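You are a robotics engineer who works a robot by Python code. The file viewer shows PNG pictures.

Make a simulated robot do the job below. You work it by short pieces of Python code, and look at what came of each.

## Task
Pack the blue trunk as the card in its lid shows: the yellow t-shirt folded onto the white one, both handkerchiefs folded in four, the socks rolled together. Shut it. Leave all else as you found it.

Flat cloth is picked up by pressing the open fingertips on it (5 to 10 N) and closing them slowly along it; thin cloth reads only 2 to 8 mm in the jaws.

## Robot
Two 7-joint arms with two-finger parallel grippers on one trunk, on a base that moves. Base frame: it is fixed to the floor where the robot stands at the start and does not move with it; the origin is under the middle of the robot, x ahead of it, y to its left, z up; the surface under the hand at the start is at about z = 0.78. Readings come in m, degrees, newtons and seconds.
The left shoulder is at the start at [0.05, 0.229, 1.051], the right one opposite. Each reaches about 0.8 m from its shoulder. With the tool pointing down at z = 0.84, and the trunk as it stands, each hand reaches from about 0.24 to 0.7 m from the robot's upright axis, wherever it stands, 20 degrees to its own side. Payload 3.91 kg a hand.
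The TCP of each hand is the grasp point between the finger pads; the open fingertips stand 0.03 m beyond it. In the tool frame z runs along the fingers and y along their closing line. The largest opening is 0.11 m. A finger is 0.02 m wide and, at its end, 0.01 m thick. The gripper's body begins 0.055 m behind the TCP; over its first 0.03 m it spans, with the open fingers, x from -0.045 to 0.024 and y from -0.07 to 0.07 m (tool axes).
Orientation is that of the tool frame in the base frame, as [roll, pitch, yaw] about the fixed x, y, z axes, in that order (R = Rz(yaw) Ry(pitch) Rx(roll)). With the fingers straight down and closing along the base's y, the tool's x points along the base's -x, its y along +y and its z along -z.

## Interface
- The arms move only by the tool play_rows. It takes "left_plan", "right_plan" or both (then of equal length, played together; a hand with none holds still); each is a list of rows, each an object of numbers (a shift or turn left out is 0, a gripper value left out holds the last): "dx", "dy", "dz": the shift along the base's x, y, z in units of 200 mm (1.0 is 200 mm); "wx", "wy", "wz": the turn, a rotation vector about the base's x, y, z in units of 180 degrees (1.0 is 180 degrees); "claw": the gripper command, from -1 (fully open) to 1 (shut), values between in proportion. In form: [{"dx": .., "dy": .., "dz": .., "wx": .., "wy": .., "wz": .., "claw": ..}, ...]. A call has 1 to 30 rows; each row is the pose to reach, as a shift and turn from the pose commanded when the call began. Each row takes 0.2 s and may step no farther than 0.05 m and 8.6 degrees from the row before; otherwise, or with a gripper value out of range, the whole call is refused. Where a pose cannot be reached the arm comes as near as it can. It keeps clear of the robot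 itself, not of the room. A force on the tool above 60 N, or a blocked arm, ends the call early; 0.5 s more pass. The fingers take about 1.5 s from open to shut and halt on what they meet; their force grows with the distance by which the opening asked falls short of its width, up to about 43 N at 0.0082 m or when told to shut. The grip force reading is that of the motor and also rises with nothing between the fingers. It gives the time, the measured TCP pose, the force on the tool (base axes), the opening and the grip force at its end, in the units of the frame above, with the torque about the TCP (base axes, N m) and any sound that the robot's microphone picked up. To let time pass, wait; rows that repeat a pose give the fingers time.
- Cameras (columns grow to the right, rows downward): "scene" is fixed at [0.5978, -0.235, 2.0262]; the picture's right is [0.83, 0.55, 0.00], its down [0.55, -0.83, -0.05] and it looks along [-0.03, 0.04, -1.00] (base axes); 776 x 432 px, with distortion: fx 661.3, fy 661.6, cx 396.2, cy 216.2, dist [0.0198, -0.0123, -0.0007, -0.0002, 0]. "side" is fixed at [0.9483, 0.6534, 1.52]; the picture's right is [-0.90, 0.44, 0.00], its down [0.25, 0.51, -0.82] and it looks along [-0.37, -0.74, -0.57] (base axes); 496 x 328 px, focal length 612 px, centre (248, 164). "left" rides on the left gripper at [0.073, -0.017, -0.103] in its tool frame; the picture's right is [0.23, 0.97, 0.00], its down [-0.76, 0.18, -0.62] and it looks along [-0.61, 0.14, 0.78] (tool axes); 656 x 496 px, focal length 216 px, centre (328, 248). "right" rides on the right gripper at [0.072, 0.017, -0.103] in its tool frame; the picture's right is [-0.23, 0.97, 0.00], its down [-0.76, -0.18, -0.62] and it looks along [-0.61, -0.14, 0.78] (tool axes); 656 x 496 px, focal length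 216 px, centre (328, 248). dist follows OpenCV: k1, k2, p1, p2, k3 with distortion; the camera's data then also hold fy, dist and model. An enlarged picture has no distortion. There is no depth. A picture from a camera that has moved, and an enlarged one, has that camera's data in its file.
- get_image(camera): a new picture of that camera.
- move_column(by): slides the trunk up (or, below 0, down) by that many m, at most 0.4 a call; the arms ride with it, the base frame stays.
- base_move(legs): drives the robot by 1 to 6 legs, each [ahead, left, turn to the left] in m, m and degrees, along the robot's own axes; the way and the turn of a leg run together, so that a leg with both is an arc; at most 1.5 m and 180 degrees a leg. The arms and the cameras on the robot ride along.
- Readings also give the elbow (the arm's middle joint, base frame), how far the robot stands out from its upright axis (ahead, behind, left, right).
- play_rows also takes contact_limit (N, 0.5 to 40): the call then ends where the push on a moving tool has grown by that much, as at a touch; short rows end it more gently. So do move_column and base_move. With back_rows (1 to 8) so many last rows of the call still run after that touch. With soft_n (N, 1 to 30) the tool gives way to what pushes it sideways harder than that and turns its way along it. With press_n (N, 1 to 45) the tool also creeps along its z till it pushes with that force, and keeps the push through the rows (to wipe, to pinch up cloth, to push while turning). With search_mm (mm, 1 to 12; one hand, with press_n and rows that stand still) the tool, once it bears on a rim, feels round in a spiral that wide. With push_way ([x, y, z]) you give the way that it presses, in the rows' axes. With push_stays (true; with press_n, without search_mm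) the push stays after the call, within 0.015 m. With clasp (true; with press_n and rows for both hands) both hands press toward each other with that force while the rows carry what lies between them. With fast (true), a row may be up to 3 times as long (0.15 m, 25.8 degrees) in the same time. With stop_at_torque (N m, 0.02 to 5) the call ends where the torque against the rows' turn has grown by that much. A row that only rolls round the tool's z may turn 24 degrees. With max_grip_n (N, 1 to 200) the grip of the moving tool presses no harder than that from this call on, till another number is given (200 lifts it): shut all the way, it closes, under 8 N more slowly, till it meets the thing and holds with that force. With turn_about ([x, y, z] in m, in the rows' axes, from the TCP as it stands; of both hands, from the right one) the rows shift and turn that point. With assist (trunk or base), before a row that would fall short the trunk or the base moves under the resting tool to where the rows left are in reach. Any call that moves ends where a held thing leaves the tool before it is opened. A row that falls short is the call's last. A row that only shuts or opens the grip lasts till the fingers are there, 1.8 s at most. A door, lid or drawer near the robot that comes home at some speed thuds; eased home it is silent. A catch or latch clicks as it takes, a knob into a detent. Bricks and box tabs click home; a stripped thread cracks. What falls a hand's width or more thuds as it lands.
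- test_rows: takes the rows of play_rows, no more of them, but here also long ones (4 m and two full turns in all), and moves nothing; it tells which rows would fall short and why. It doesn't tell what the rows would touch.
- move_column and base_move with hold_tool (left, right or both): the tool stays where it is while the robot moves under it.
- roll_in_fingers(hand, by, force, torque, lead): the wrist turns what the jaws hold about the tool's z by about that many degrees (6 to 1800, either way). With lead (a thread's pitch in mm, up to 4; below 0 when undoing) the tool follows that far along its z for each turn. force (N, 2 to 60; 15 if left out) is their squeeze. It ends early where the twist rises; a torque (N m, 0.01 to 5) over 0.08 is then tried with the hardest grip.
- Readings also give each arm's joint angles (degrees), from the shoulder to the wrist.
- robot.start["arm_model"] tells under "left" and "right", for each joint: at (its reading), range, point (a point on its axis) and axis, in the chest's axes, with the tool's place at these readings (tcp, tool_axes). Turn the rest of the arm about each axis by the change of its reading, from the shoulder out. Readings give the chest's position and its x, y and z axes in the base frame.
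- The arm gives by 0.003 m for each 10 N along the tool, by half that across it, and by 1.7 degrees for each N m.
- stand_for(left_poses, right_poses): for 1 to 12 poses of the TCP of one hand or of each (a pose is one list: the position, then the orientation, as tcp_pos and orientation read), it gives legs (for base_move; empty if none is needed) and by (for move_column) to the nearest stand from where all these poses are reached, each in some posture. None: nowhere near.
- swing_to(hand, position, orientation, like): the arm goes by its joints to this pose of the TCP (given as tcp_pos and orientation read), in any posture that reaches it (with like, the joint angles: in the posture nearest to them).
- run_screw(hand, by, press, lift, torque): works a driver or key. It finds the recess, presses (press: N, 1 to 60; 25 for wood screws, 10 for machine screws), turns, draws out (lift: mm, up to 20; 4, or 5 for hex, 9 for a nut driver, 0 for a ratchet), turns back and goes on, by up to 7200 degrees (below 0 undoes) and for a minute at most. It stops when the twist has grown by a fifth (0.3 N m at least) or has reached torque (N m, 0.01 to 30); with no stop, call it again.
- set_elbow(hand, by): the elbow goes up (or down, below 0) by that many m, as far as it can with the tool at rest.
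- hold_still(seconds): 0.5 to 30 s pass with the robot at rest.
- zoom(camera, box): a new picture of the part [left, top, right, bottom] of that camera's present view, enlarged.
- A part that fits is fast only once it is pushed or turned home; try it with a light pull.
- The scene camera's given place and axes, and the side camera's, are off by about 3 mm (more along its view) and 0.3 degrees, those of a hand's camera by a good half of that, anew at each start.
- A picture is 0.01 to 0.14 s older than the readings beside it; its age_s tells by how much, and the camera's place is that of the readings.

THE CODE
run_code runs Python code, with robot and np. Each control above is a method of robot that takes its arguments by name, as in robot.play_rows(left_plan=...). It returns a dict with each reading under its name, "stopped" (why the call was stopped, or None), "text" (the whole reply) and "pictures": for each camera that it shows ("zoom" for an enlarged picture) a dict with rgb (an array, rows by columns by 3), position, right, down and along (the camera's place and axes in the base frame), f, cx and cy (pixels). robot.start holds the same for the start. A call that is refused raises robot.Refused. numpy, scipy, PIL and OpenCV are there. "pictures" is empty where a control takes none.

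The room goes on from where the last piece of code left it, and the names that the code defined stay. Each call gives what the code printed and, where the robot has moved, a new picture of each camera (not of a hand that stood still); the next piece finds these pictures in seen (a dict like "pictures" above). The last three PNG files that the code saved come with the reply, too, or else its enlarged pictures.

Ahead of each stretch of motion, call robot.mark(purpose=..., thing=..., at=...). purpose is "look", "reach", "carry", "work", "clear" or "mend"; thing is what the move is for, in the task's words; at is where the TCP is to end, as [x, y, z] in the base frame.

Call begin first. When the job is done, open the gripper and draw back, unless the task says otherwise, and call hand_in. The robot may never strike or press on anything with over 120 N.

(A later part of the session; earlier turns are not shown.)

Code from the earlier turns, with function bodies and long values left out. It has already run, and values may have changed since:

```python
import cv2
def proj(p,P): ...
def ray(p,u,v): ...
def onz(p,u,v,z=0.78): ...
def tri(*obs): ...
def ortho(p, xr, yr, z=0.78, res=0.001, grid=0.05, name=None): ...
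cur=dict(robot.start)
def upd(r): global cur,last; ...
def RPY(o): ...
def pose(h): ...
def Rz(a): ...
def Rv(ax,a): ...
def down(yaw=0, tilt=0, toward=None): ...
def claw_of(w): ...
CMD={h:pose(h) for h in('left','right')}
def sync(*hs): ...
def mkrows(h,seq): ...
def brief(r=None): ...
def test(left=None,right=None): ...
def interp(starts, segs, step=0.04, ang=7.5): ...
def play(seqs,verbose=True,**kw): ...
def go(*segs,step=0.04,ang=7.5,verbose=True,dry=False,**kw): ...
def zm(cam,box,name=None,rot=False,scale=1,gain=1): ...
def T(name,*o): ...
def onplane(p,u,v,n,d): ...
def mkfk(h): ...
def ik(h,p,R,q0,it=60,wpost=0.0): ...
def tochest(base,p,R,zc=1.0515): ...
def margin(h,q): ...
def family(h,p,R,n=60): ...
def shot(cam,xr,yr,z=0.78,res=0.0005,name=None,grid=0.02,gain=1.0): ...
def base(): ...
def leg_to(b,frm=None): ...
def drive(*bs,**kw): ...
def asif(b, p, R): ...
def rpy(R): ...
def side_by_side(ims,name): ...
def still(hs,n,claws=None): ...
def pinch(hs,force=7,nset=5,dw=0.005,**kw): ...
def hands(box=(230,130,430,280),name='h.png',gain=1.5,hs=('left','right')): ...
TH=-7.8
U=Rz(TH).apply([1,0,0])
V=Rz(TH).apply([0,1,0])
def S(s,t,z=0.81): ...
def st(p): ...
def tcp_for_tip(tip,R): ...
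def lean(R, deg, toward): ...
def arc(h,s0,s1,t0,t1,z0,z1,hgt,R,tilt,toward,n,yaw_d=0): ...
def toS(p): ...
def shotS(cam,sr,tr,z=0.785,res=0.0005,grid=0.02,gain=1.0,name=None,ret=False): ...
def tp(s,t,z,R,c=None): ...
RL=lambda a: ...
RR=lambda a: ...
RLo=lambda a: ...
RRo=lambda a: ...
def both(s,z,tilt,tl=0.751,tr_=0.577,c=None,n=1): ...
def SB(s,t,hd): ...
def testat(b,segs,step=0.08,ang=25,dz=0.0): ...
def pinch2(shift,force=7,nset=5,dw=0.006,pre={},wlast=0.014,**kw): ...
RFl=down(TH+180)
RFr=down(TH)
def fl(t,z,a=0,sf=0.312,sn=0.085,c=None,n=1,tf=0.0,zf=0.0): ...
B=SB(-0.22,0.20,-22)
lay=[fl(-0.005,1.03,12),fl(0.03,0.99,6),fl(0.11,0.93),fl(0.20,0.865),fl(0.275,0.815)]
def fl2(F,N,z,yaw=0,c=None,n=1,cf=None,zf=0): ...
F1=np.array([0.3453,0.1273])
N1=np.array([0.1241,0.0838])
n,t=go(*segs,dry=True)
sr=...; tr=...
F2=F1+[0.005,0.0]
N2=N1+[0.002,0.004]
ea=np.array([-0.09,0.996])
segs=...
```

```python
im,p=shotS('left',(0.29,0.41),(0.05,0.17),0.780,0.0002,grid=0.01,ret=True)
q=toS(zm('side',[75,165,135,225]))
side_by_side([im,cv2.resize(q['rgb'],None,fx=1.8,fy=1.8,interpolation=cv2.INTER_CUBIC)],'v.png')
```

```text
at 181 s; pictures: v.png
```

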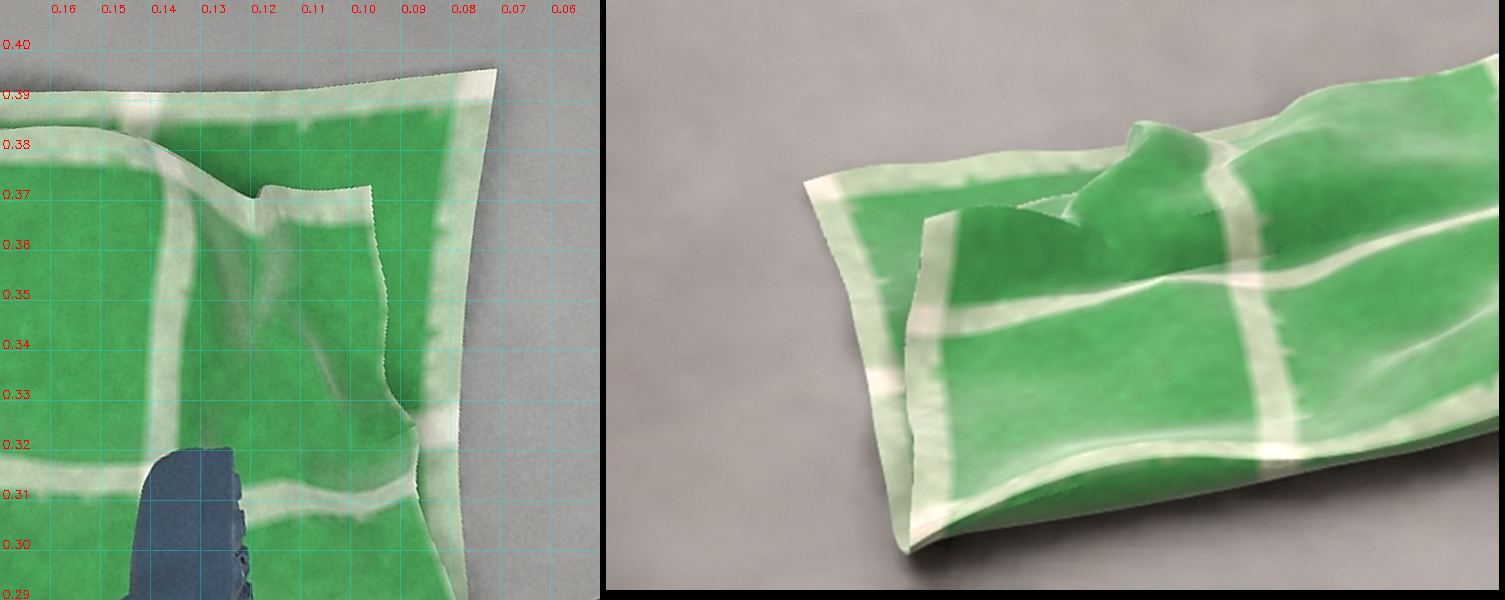

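```python
sync()
def spread(h,c,d,w0,w1,zt,force=4,back=0.5,R=None,hover=0.03):
    # fingertips press on the cloth and open along d (S frame); the inner finger stays put
    d=np.array(d,float);d/=np.linalg.norm(d);D=d[0]*U+d[1]*V
    go({h:tp(c[0],c[1],zt+hover,R,claw_of(w0)),'n':3},{h:tp(c[0],c[1],zt+0.005,R),'n':2},verbose=False)
    p,Q=CMD[h];n=int(np.ceil((w1-w0)/0.005))
    seq=[(p,Q,claw_of(w0))]*6+[(p+D*(w1-w0)*back*min(1,(i+0.7)/n),Q,claw_of(w0+(w1-w0)*i/n)) for i in range(n+1)]+[(p+D*(w1-w0)*back,Q,claw_of(w1))]*2
    r=play({h:seq},press_n=force)
    return r
robot.mark(purpose='work',thing='smooth the far corner of the green handkerchief',at=list(S(0.357,0.109,0.81)))
r=spread('left',(0.348,0.1195),(0.64,-0.77),0.030,0.057,0.778,R=down(TH+220))
hands((200,110,460,290),gain=1.0,hs=('left',))
```

```text
t 186.2 stopped None base [0.2167, -0.1773, -22.4] chest [0.2173, -0.1786, 1.055]
  left [0.774, -0.3537, 0.8055] [-179.8, -0.2, 32.1] F [-0.8, 0.4, 3.9] w 0.0568 g 0.1 q [80.4, 7.3, -83.1, 53.0, -101.2, 89.0, 99.8] el [0.642, -0.085, 1.0061]
  right [0.5407, -0.3677, 0.9023] [-180.0, 0.1, 178.3] F [0.0, -0.3, 0.2] w 0.0356 g 0.1 q [111.5, 24.6, -105.9, 113.3, 105.7, -76.6, 63.4] el [0.3853, -0.6171, 1.1559]
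at 186 s; pictures: scene, left, side, h.png
```

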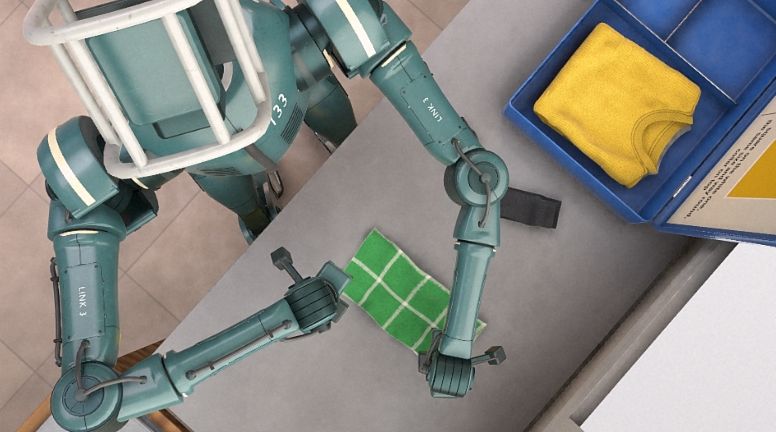

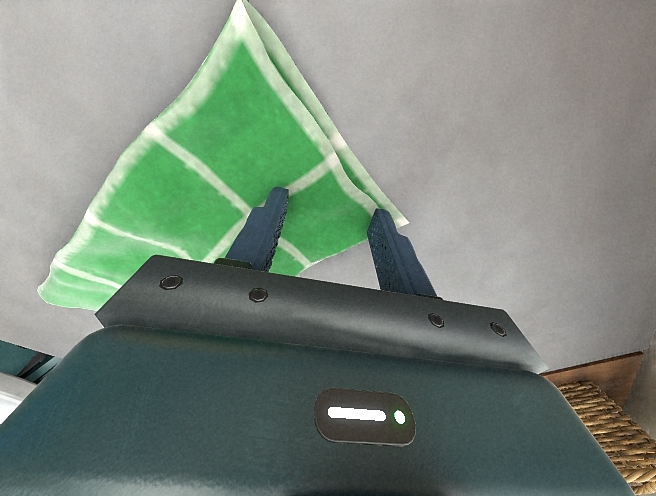

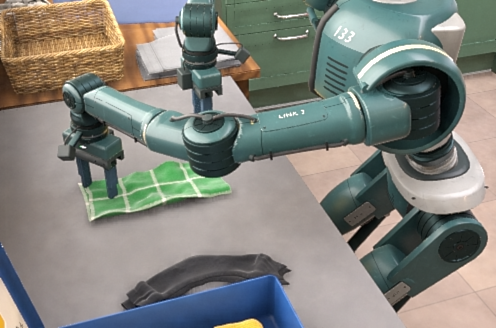

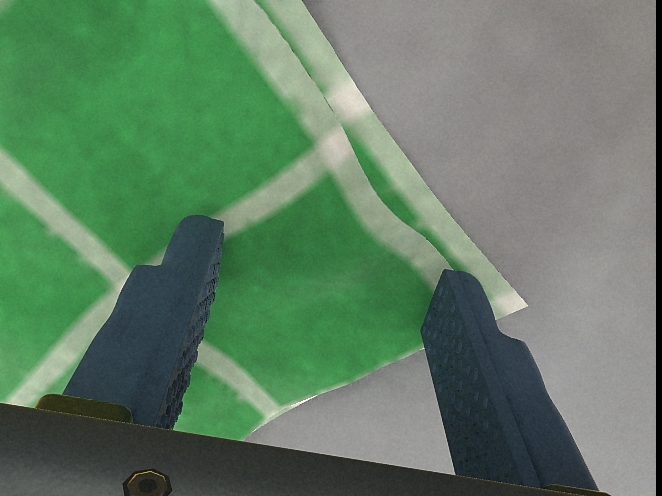

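```python
sync()
def rel(f,l,z):
    b=base();return np.array([b[0],b[1],0])+Rz(b[2]).apply([f,l,z])
RM=down(TH+93.4)
p=CMD['left'][0]
segs=[{'left':(p+[0,0,0.04],),'right':(None,),'n':2},{'left':tp(0.2535,0.137,0.87,RM,claw_of(0.06)),'right':(rel(0.30,-0.36,0.98),down(base()[2]+20))}]
n,t=go(*segs,dry=True);print(n,t)
if 'every row' in t:
    robot.mark(purpose='reach',thing='the middle of the green handkerchief',at=list(S(0.2535,0.137,0.81)))
    go(*segs,ang=8.4)
    side_by_side([shotS('scene',sr,tr,0.783,0.0005),shotS('left',sr,tr,0.780,0.0005),shotS('side',sr,tr,0.783,0.0005)],'v.png')
```

```text
19 every row is in reach
t 190.3 stopped None base [0.2167, -0.1773, -22.4] chest [0.2178, -0.1788, 1.0549]
  left [0.6754, -0.3116, 0.8984] [179.5, -0.1, -94.3] F [-0.1, -0.4, -0.1] w 0.0596 g 0.0 q [87.7, 20.9, -80.9, 89.5, -91.8, 98.2, -3.6] el [0.6599, -0.014, 1.046]
  right [0.3568, -0.6254, 0.9797] [-179.9, 0.0, 177.6] F [0.0, -0.5, 0.0] w 0.0356 g 0.1 q [124.8, 87.7, -100.3, 128.0, 106.7, -108.3, 22.8] el [0.0851, -0.7058, 1.0711]
at 190 s; pictures: scene, right, left, side, v.png
```

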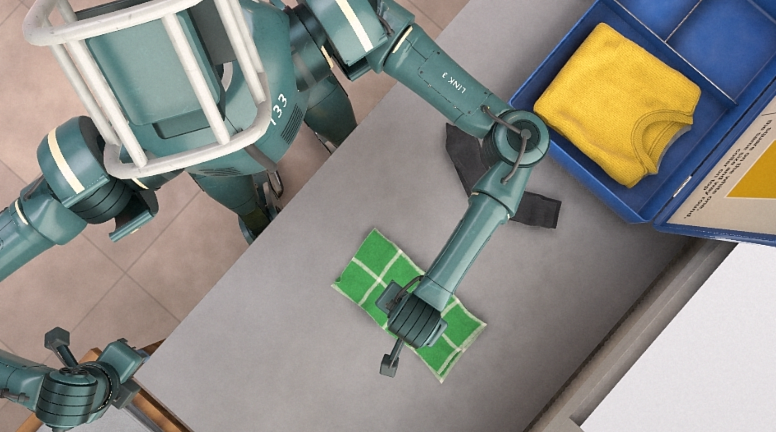

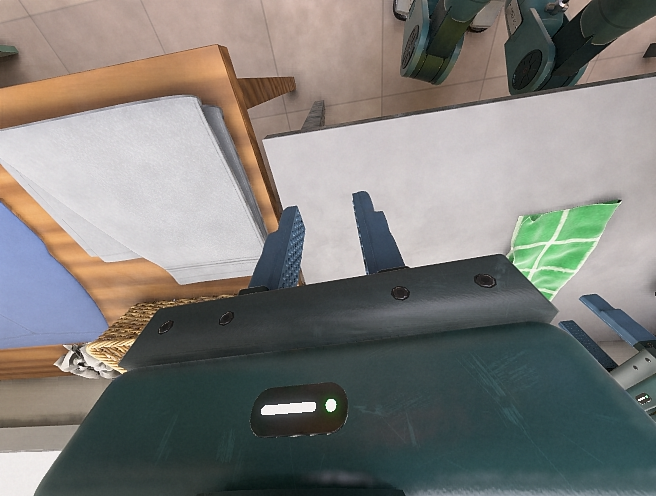

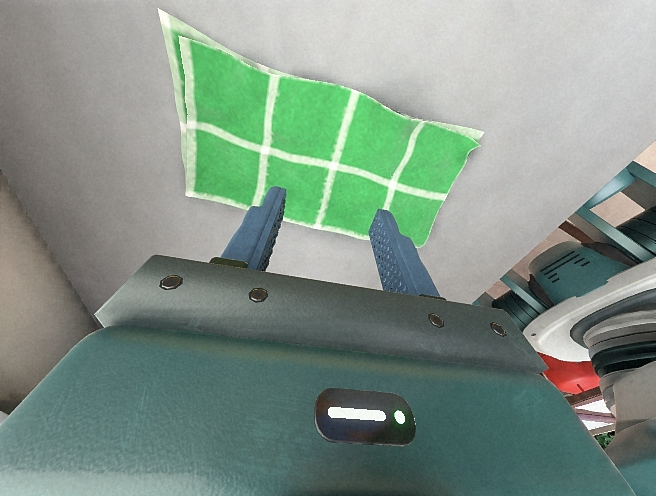

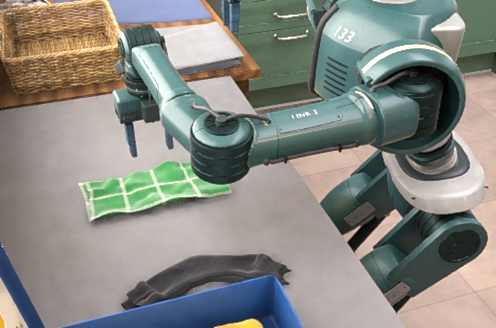

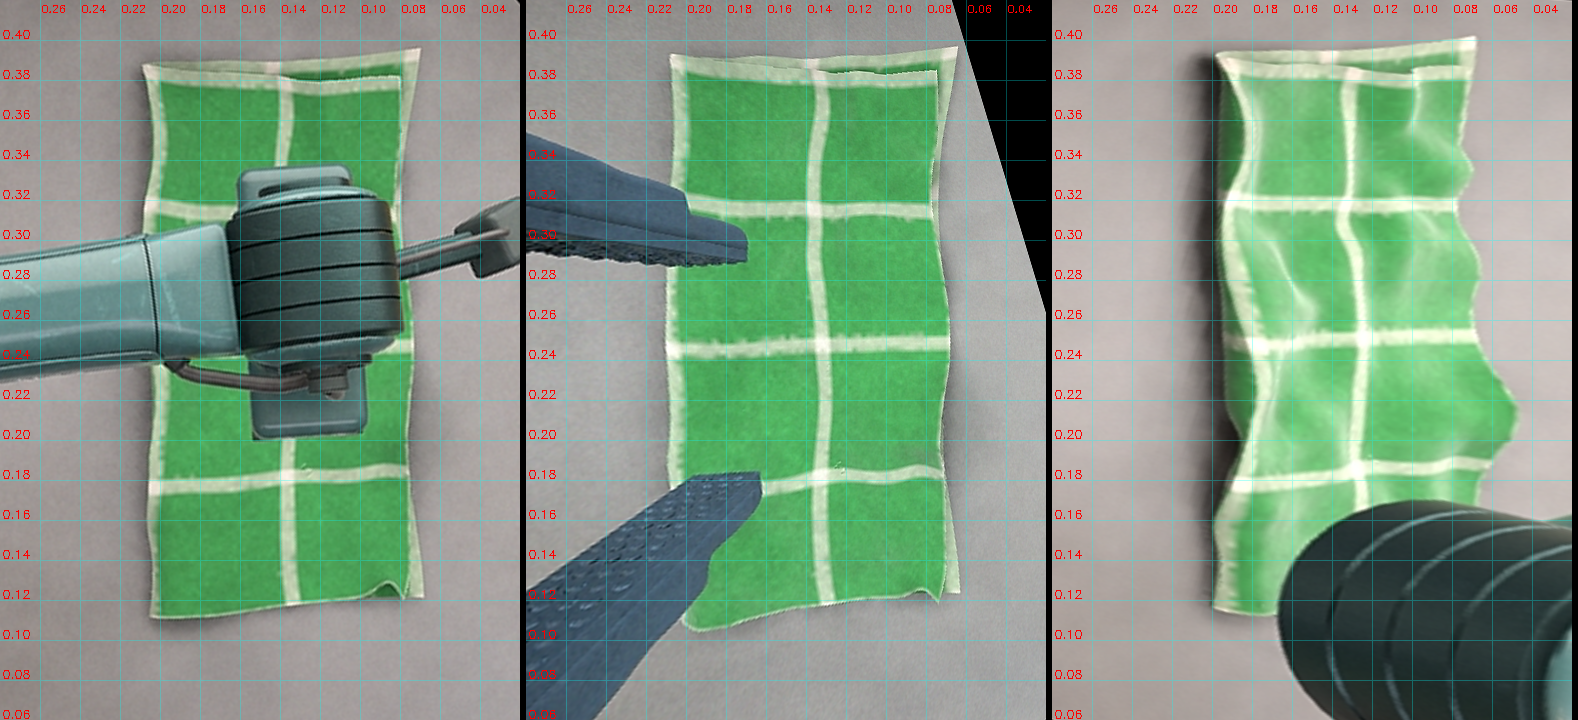

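```python
sync()
RM=down(TH+92.8)
go({'left':tp(0.2535,0.135,0.81,RM)},{'left':tp(0.2535,0.135,0.784,RM),'n':2},verbose=False)
r=pinch2({'left':[0,0,0]},8,nset=6,dw=0.005)
side_by_side([shotS('scene',sr,tr,0.783,0.0005),shotS('left',sr,tr,0.780,0.0005),shotS('side',sr,tr,0.783,0.0005)],'v.png')
```

```text
t 202.4 stopped None base [0.2167, -0.1773, -22.4] chest [0.2172, -0.1788, 1.0548]
  left [0.6746, -0.314, 0.8072] [-179.9, -0.1, -95.0] F [-0.6, -1.9, 7.2] w 0.0045 g 4.8 q [79.4, 20.8, -86.3, 88.8, -99.9, 89.6, -4.8] el [0.6562, -0.0139, 1.002]
  right [0.3564, -0.6248, 0.9799] [-179.9, -0.1, 177.6] F [0.0, -0.4, 0.1] w 0.0356 g 0.1 q [124.8, 87.5, -100.3, 128.1, 106.7, -108.3, 23.0] el [0.085, -0.706, 1.0708]
at 202 s; pictures: scene, left, side, v.png
```

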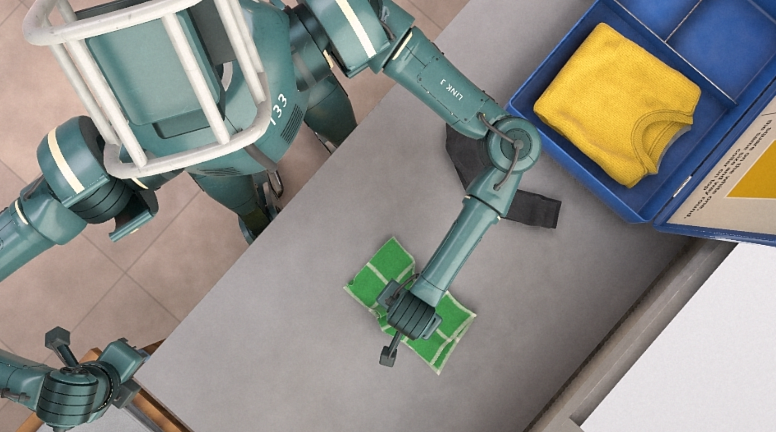

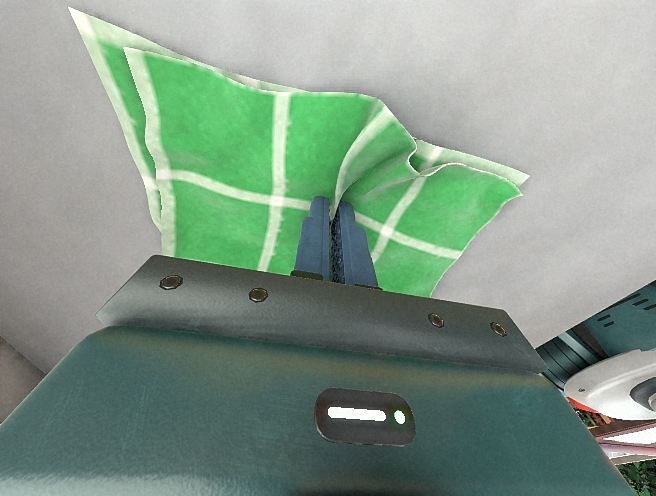

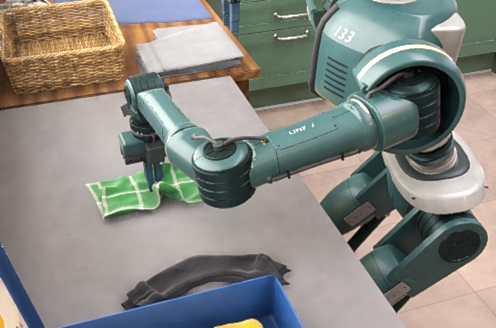

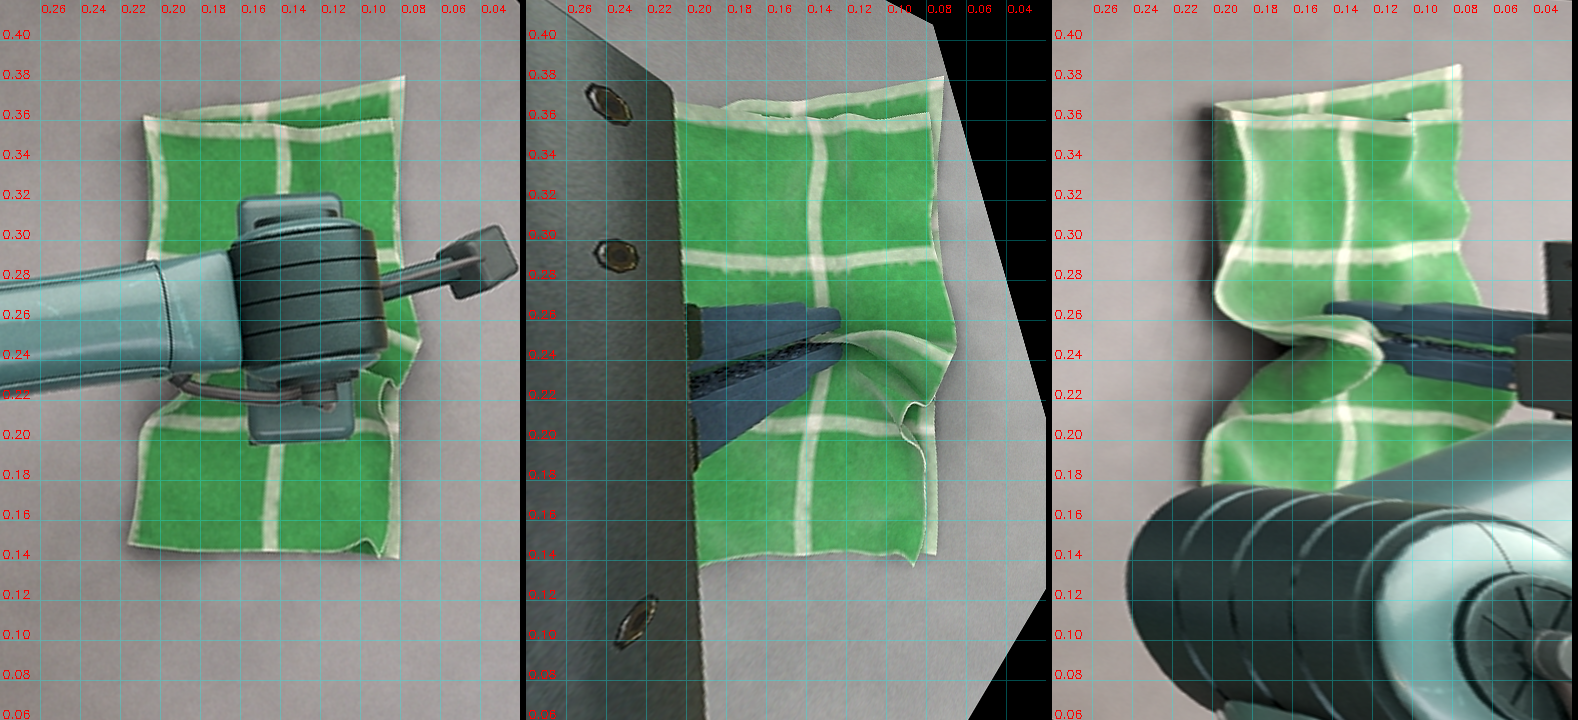

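```python
p=CMD['left'][0].copy()
robot.mark(purpose='work',thing='fold the green handkerchief in four by lifting its middle',at=list(S(0.2535,0.135,0.96)))
go({'left':(p+[0,0,0.003],),'n':1},{'left':(None,),'n':3})
if cur['left_grasp_force']>15 and cur['left_grip_width']>0.001:
    go({'left':tp(0.2535,0.135,0.925,RM)},step=0.02)
    hands((180,60,480,290),gain=1.0,hs=('left',))
    zm('side',[70,100,250,230],'sd.png',scale=2.2)
```

```text
t 203.4 stopped None base [0.2167, -0.1773, -22.4] chest [0.2175, -0.1788, 1.0548]
  left [0.6745, -0.3137, 0.8073] [-179.9, -0.1, -95.0] F [0.2, -1.3, 3.5] w 0.0025 g 43.3 q [79.5, 20.8, -86.3, 89.0, -99.9, 89.6, -4.7] el [0.656, -0.013, 1.0021]
  right [0.3567, -0.6249, 0.98] [-179.8, -0.1, 177.6] F [0.0, -0.5, 0.0] w 0.0356 g 0.0 q [124.8, 87.5, -100.3, 128.0, 106.7, -108.3, 23.0] el [0.085, -0.706, 1.0708]
t 205.5 stopped None base [0.2167, -0.1773, -22.4] chest [0.2175, -0.1789, 1.0535]
  left [0.6747, -0.3127, 0.9527] [-180.0, 0.0, -94.9] F [-0.3, -0.6, -0.2] w 0.0022 g 43.3 q [95.4, 20.1, -81.2, 87.6, -85.3, 100.9, -4.2] el [0.6589, -0.0181, 1.085]
  right [0.3569, -0.6249, 0.9799] [-179.8, -0.1, 177.6] F [-0.2, -0.3, 0.1] w 0.0356 g 0.1 q [125.0, 87.4, -100.2, 127.9, 106.9, -108.5, 23.1] el [0.0861, -0.7061, 1.0699]
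at 206 s; pictures: scene, left, side, h.png, sd.png
```

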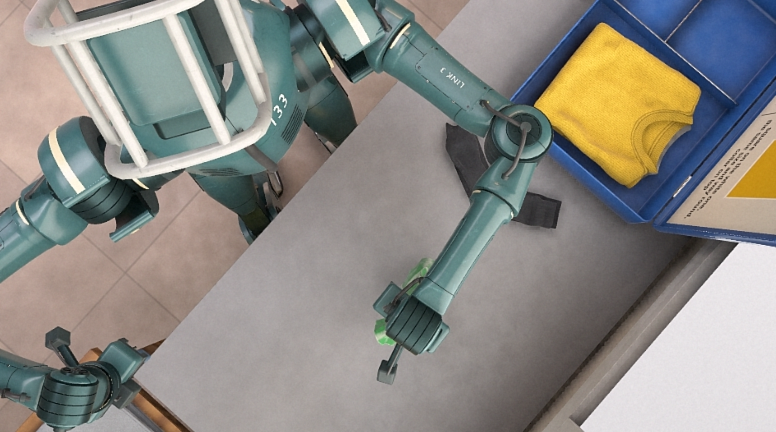

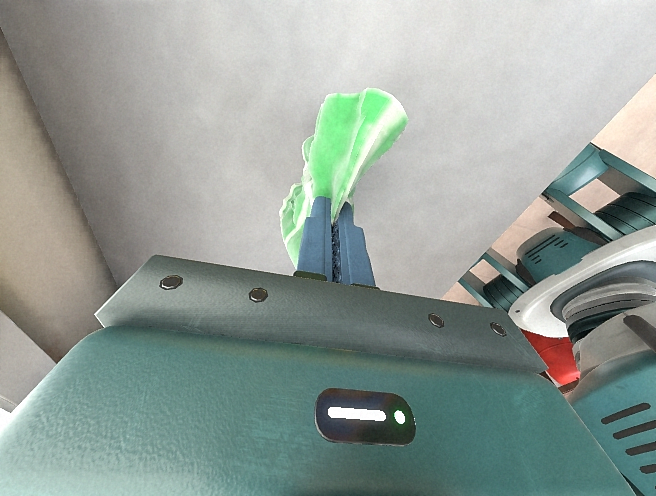

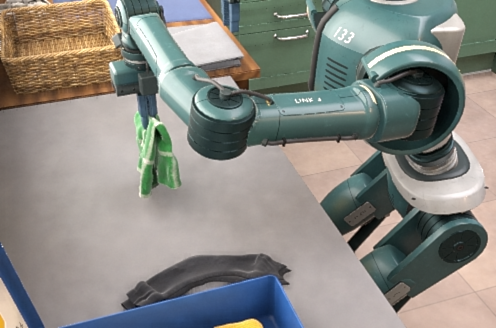

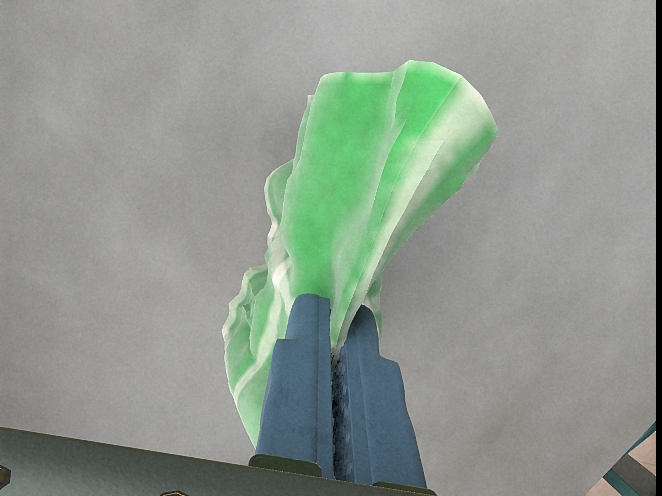

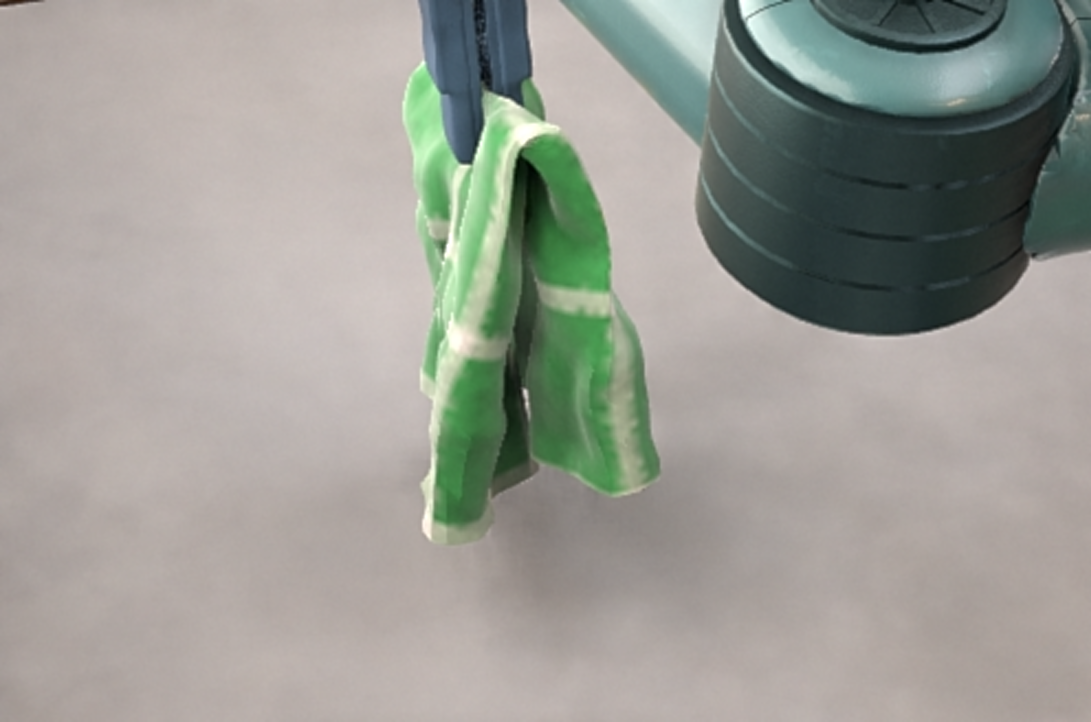

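```python
sync()
B=SB(-0.205,0.73,TH)
RM=down(TH+90)
a=tp(0.34,0.907,1.02,RM);pl,Rl=asif(B,a[0],a[1])
def lt(s,z,tilt,t=0.907,c=None,n=1,yaw=0): return {'left':tp(s,t,z,lean(Rz(yaw)*RM,tilt,TH),c),'n':n}
lay=[lt(0.39,0.95,15),lt(0.435,0.905,25),lt(0.39,0.88,25),lt(0.345,0.83,28),lt(0.333,0.79,30)]
print(testat(B,[{'left':a}]+lay,step=0.05))
robot.mark(purpose='carry',thing='the green handkerchief into its compartment',at=list(a[0]))
go({'left':(pl,Rl)},verbose=False)
drive(B)
sr,tr=(0.12,0.50),(0.76,1.06)
im,p=shotS('left',sr,tr,0.785,0.0005,ret=True)
side_by_side([im,ortho(toS(p),sr,tr,0.868,0.0005,0.02)],'v.png')
```

```text
(13, 'every row is in reach')
t 213.2 stopped None base [0.3022, 0.3359, -8.1] chest [0.3018, 0.3358, 1.0548]
  left [0.8645, 0.4388, 1.0494] [179.8, 0.3, -97.8] F [-0.2, -0.7, 0.0] w 0.0022 g 42.9 q [110.1, 27.4, -89.4, 67.3, -77.1, 106.2, -48.3] el [0.6641, 0.6439, 1.153]
  right [0.5494, -0.0604, 0.9796] [-179.9, -0.1, -167.8] F [0.3, -0.6, 0.1] w 0.0356 g 0.0 q [124.8, 87.5, -100.3, 128.1, 106.7, -108.3, 23.0] el [0.3071, -0.2079, 1.0708]
at 213 s; pictures: scene, right, left, side, v.png
```

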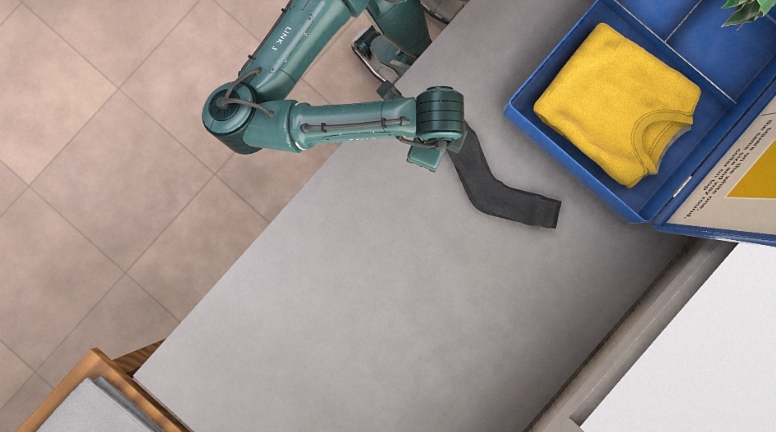

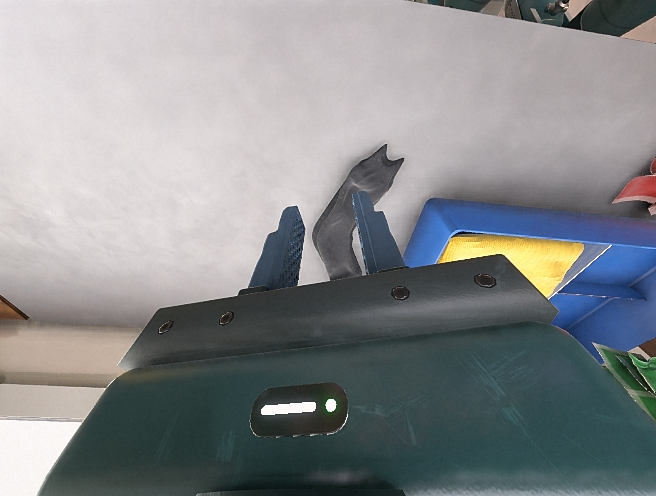

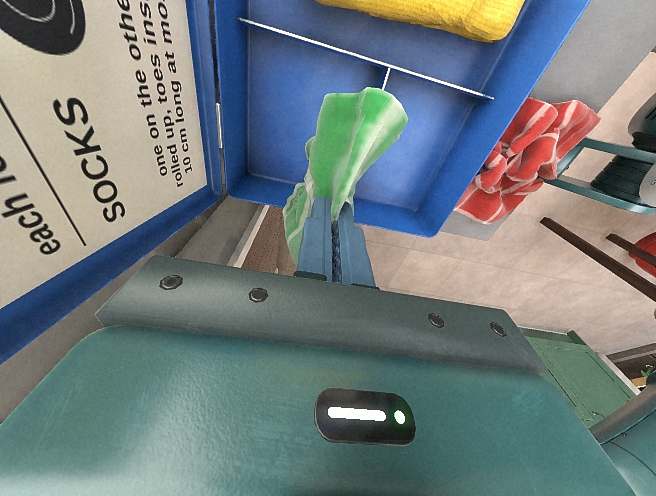

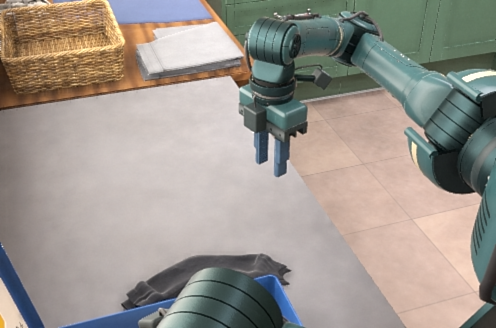

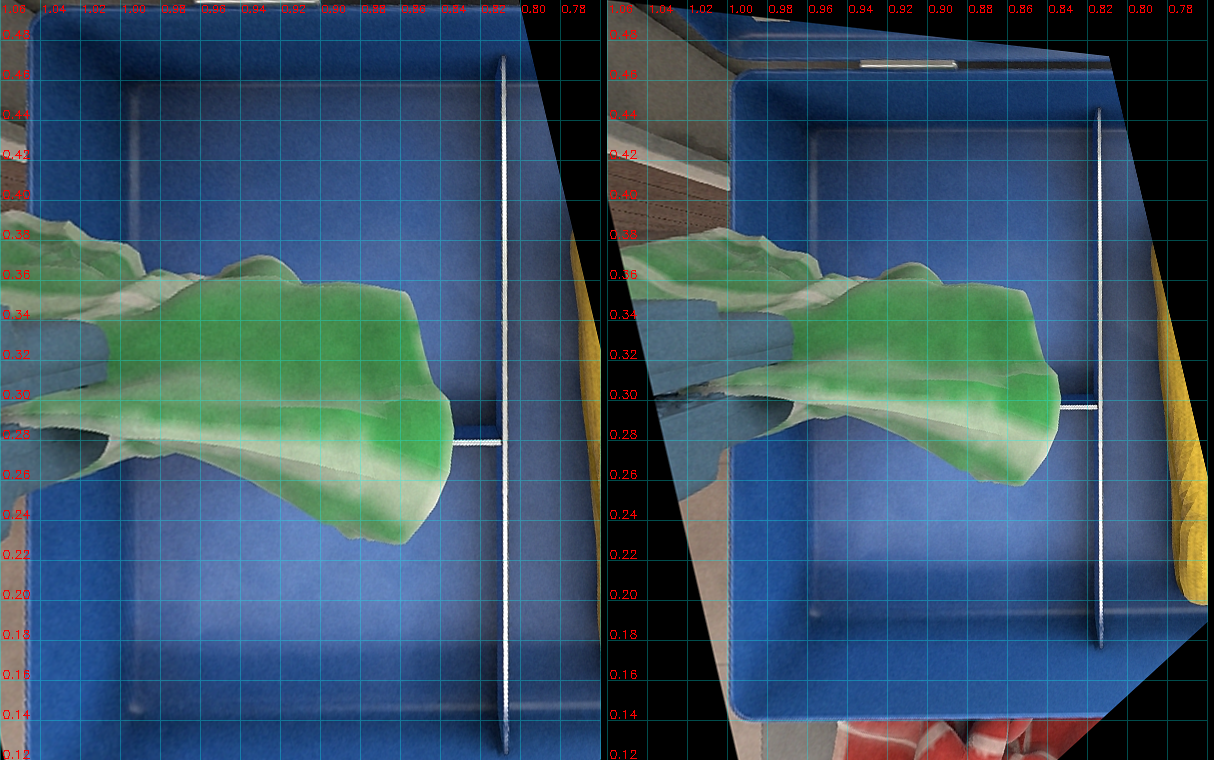

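```python
sync()
T_=0.900
lay=[lt(0.39,0.95,15,T_,n=3),lt(0.442,0.905,27,T_,n=3),lt(0.442,0.887,27,T_,n=2),lt(0.41,0.883,27,T_,n=2),lt(0.375,0.866,28,T_,n=2),lt(0.348,0.835,29,T_,n=2),lt(0.337,0.797,30,T_,n=3)]
n,t=go(*lay,dry=True);print(t)
if 'every row' in t:
    robot.mark(purpose='carry',thing='the green handkerchief into its compartment',at=list(lay[-1]['left'][0]))
    go(*lay)
    sr,tr=(0.26,0.48),(0.79,1.02)
    side_by_side([shotS('left',sr,tr,0.787,0.0004,gain=1.2),shotS('scene',sr,tr,0.787,0.0004,gain=1.2)],'v.png')
    hands((130,20,480,290),gain=1.1,hs=('left',))
```

```text
every row is in reach
t 217.5 stopped None base [0.3022, 0.3361, -8.1] chest [0.3018, 0.3361, 1.055]
  left [0.847, 0.4357, 0.8225] [-150.2, -0.1, -97.9] F [-0.2, -0.6, 0.0] w 0.0025 g 43.3 q [89.9, 43.7, -102.4, 107.8, -123.0, 67.0, -16.7] el [0.6451, 0.722, 1.05]
  right [0.5494, -0.0601, 0.9797] [-179.9, -0.1, -167.8] F [0.2, -0.7, 0.2] w 0.0356 g 0.1 q [124.8, 87.6, -100.3, 128.1, 106.7, -108.3, 23.0] el [0.3069, -0.2072, 1.0708]
at 218 s; pictures: scene, left, side, v.png, h.png
```

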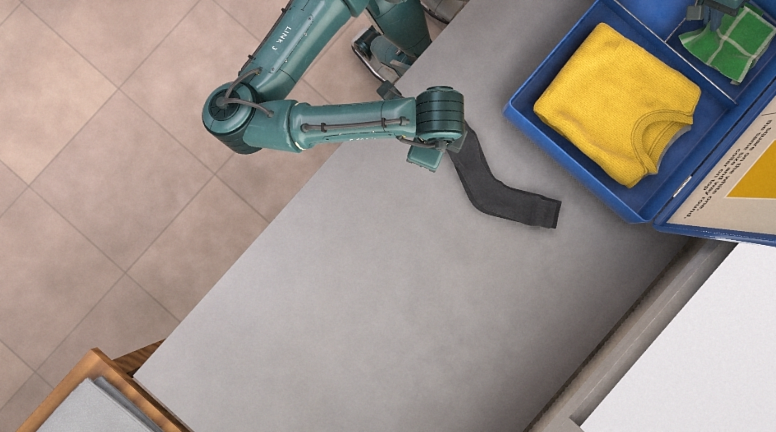

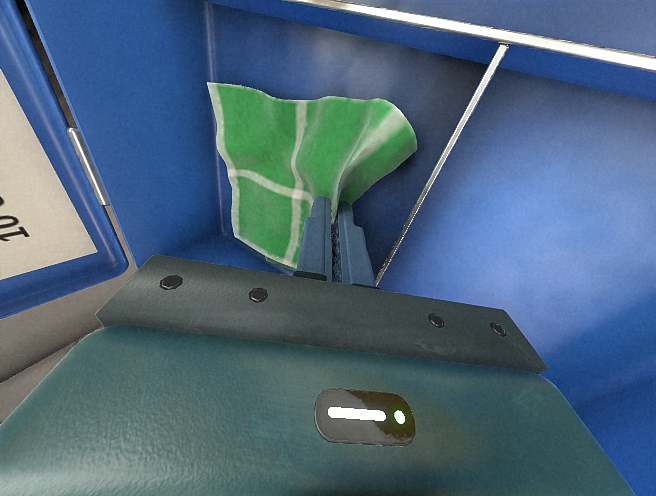

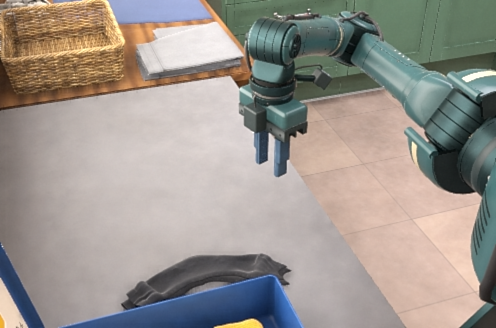

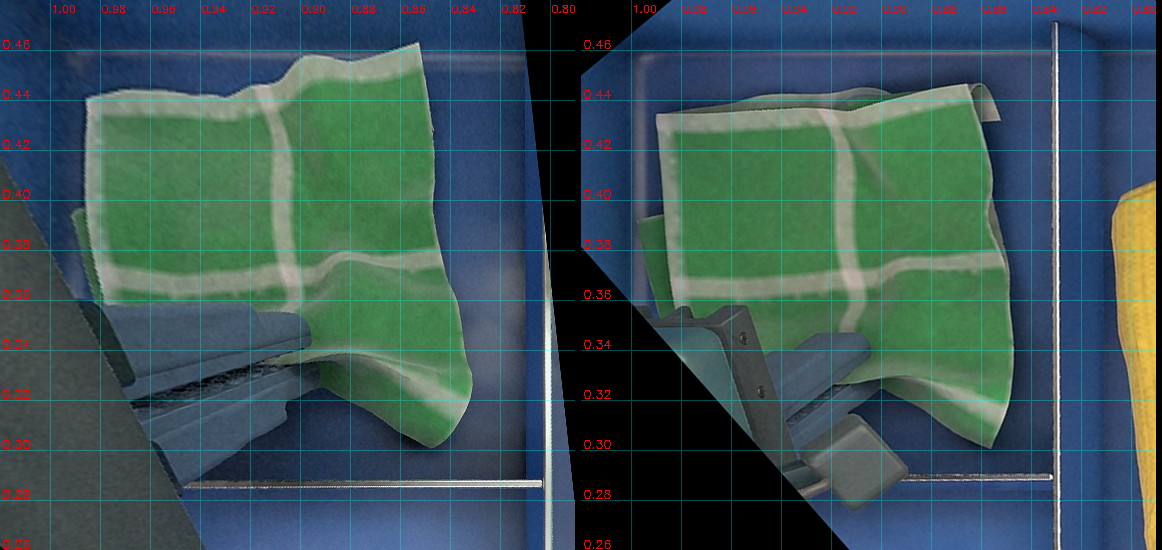

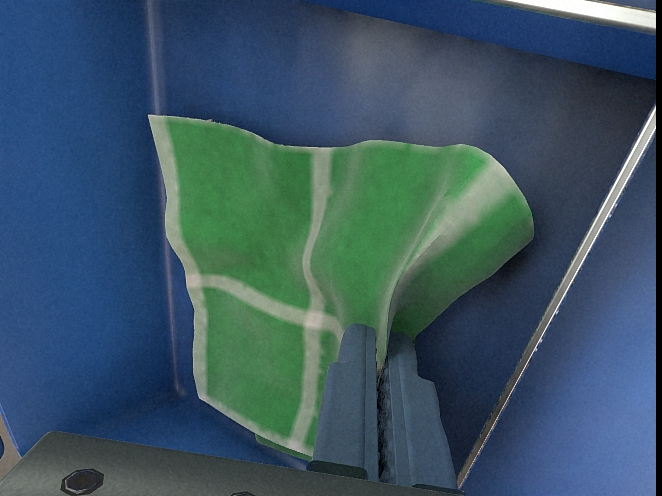

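```python
sync()
w=claw_of(0.022)
robot.mark(purpose='clear',thing='the green handkerchief in its compartment',at=list(S(0.33,0.90,0.95)))
segs=[lt(0.335,0.800,24,T_,w,n=3),lt(0.322,0.808,14,T_,w,n=3),lt(0.318,0.835,8,T_,w,n=2),lt(0.33,0.92,0,T_+0.02,w,n=3)]
go(*segs)
side_by_side([shotS('left',sr,tr,0.79,0.0004,gain=1.2),shotS('scene',sr,tr,0.79,0.0004,gain=1.2)],'v.png')
hands((180,60,430,250),gain=1.1,hs=('left',))
```

```text
t 220.7 stopped None base [0.3022, 0.3361, -8.1] chest [0.3018, 0.3362, 1.055]
  left [0.8565, 0.4534, 0.9498] [180.0, 0.0, -97.7] F [-0.4, -0.4, -0.1] w 0.0224 g 0.2 q [102.2, 34.9, -93.6, 80.2, -80.7, 95.1, -44.5] el [0.662, 0.681, 1.11]
  right [0.5494, -0.0601, 0.9797] [-179.9, -0.1, -167.8] F [0.1, -0.8, 0.2] w 0.0356 g 0.1 q [124.8, 87.6, -100.3, 128.1, 106.7, -108.3, 23.0] el [0.3069, -0.2072, 1.0708]
at 221 s; pictures: scene, left, side, v.png, h.png
```

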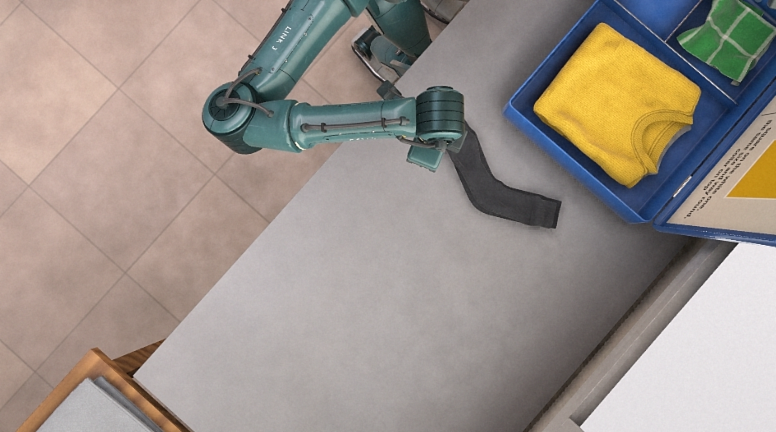

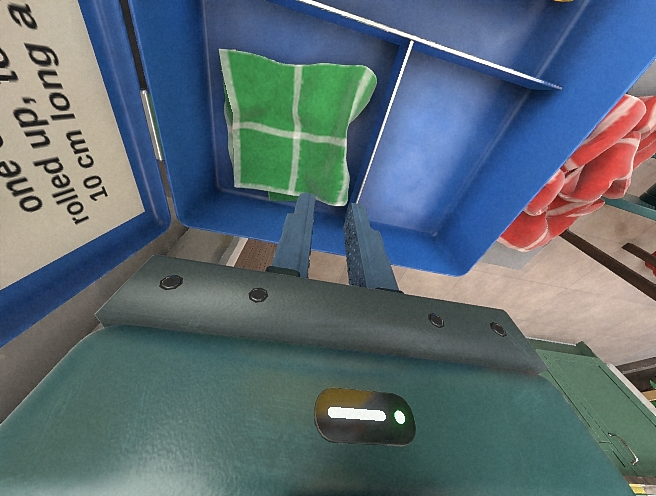

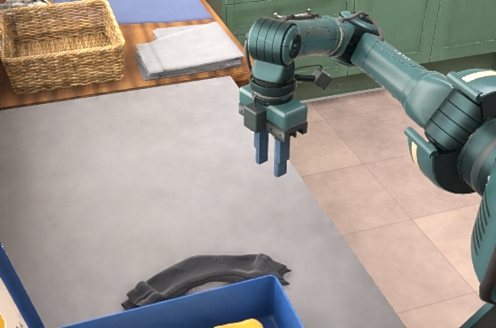

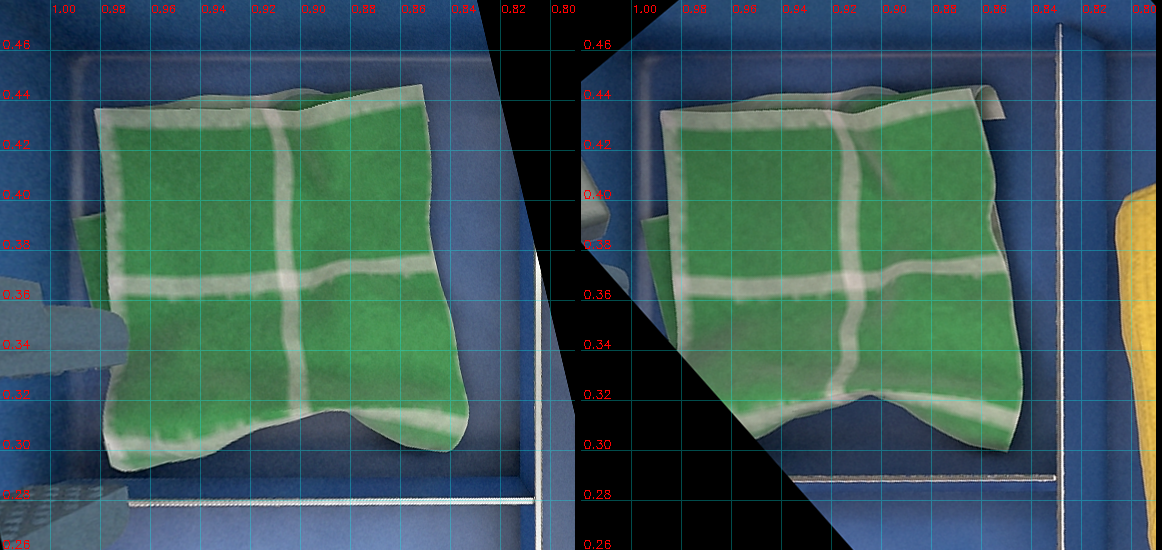

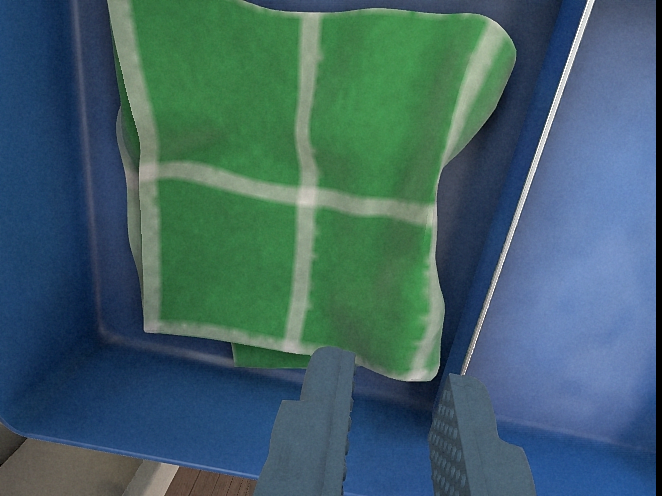

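```python
a=zm('scene',[668,0,776,90],'sc.png',scale=1.8,gain=1.6)
b=zm('left',[210,35,390,215],'h.png',scale=2,gain=1.6)
c=zm('right',[540,250,656,400],'r.png',scale=1.2,gain=1.3)
```

```text
at 221 s; pictures: sc.png, h.png, r.png
```

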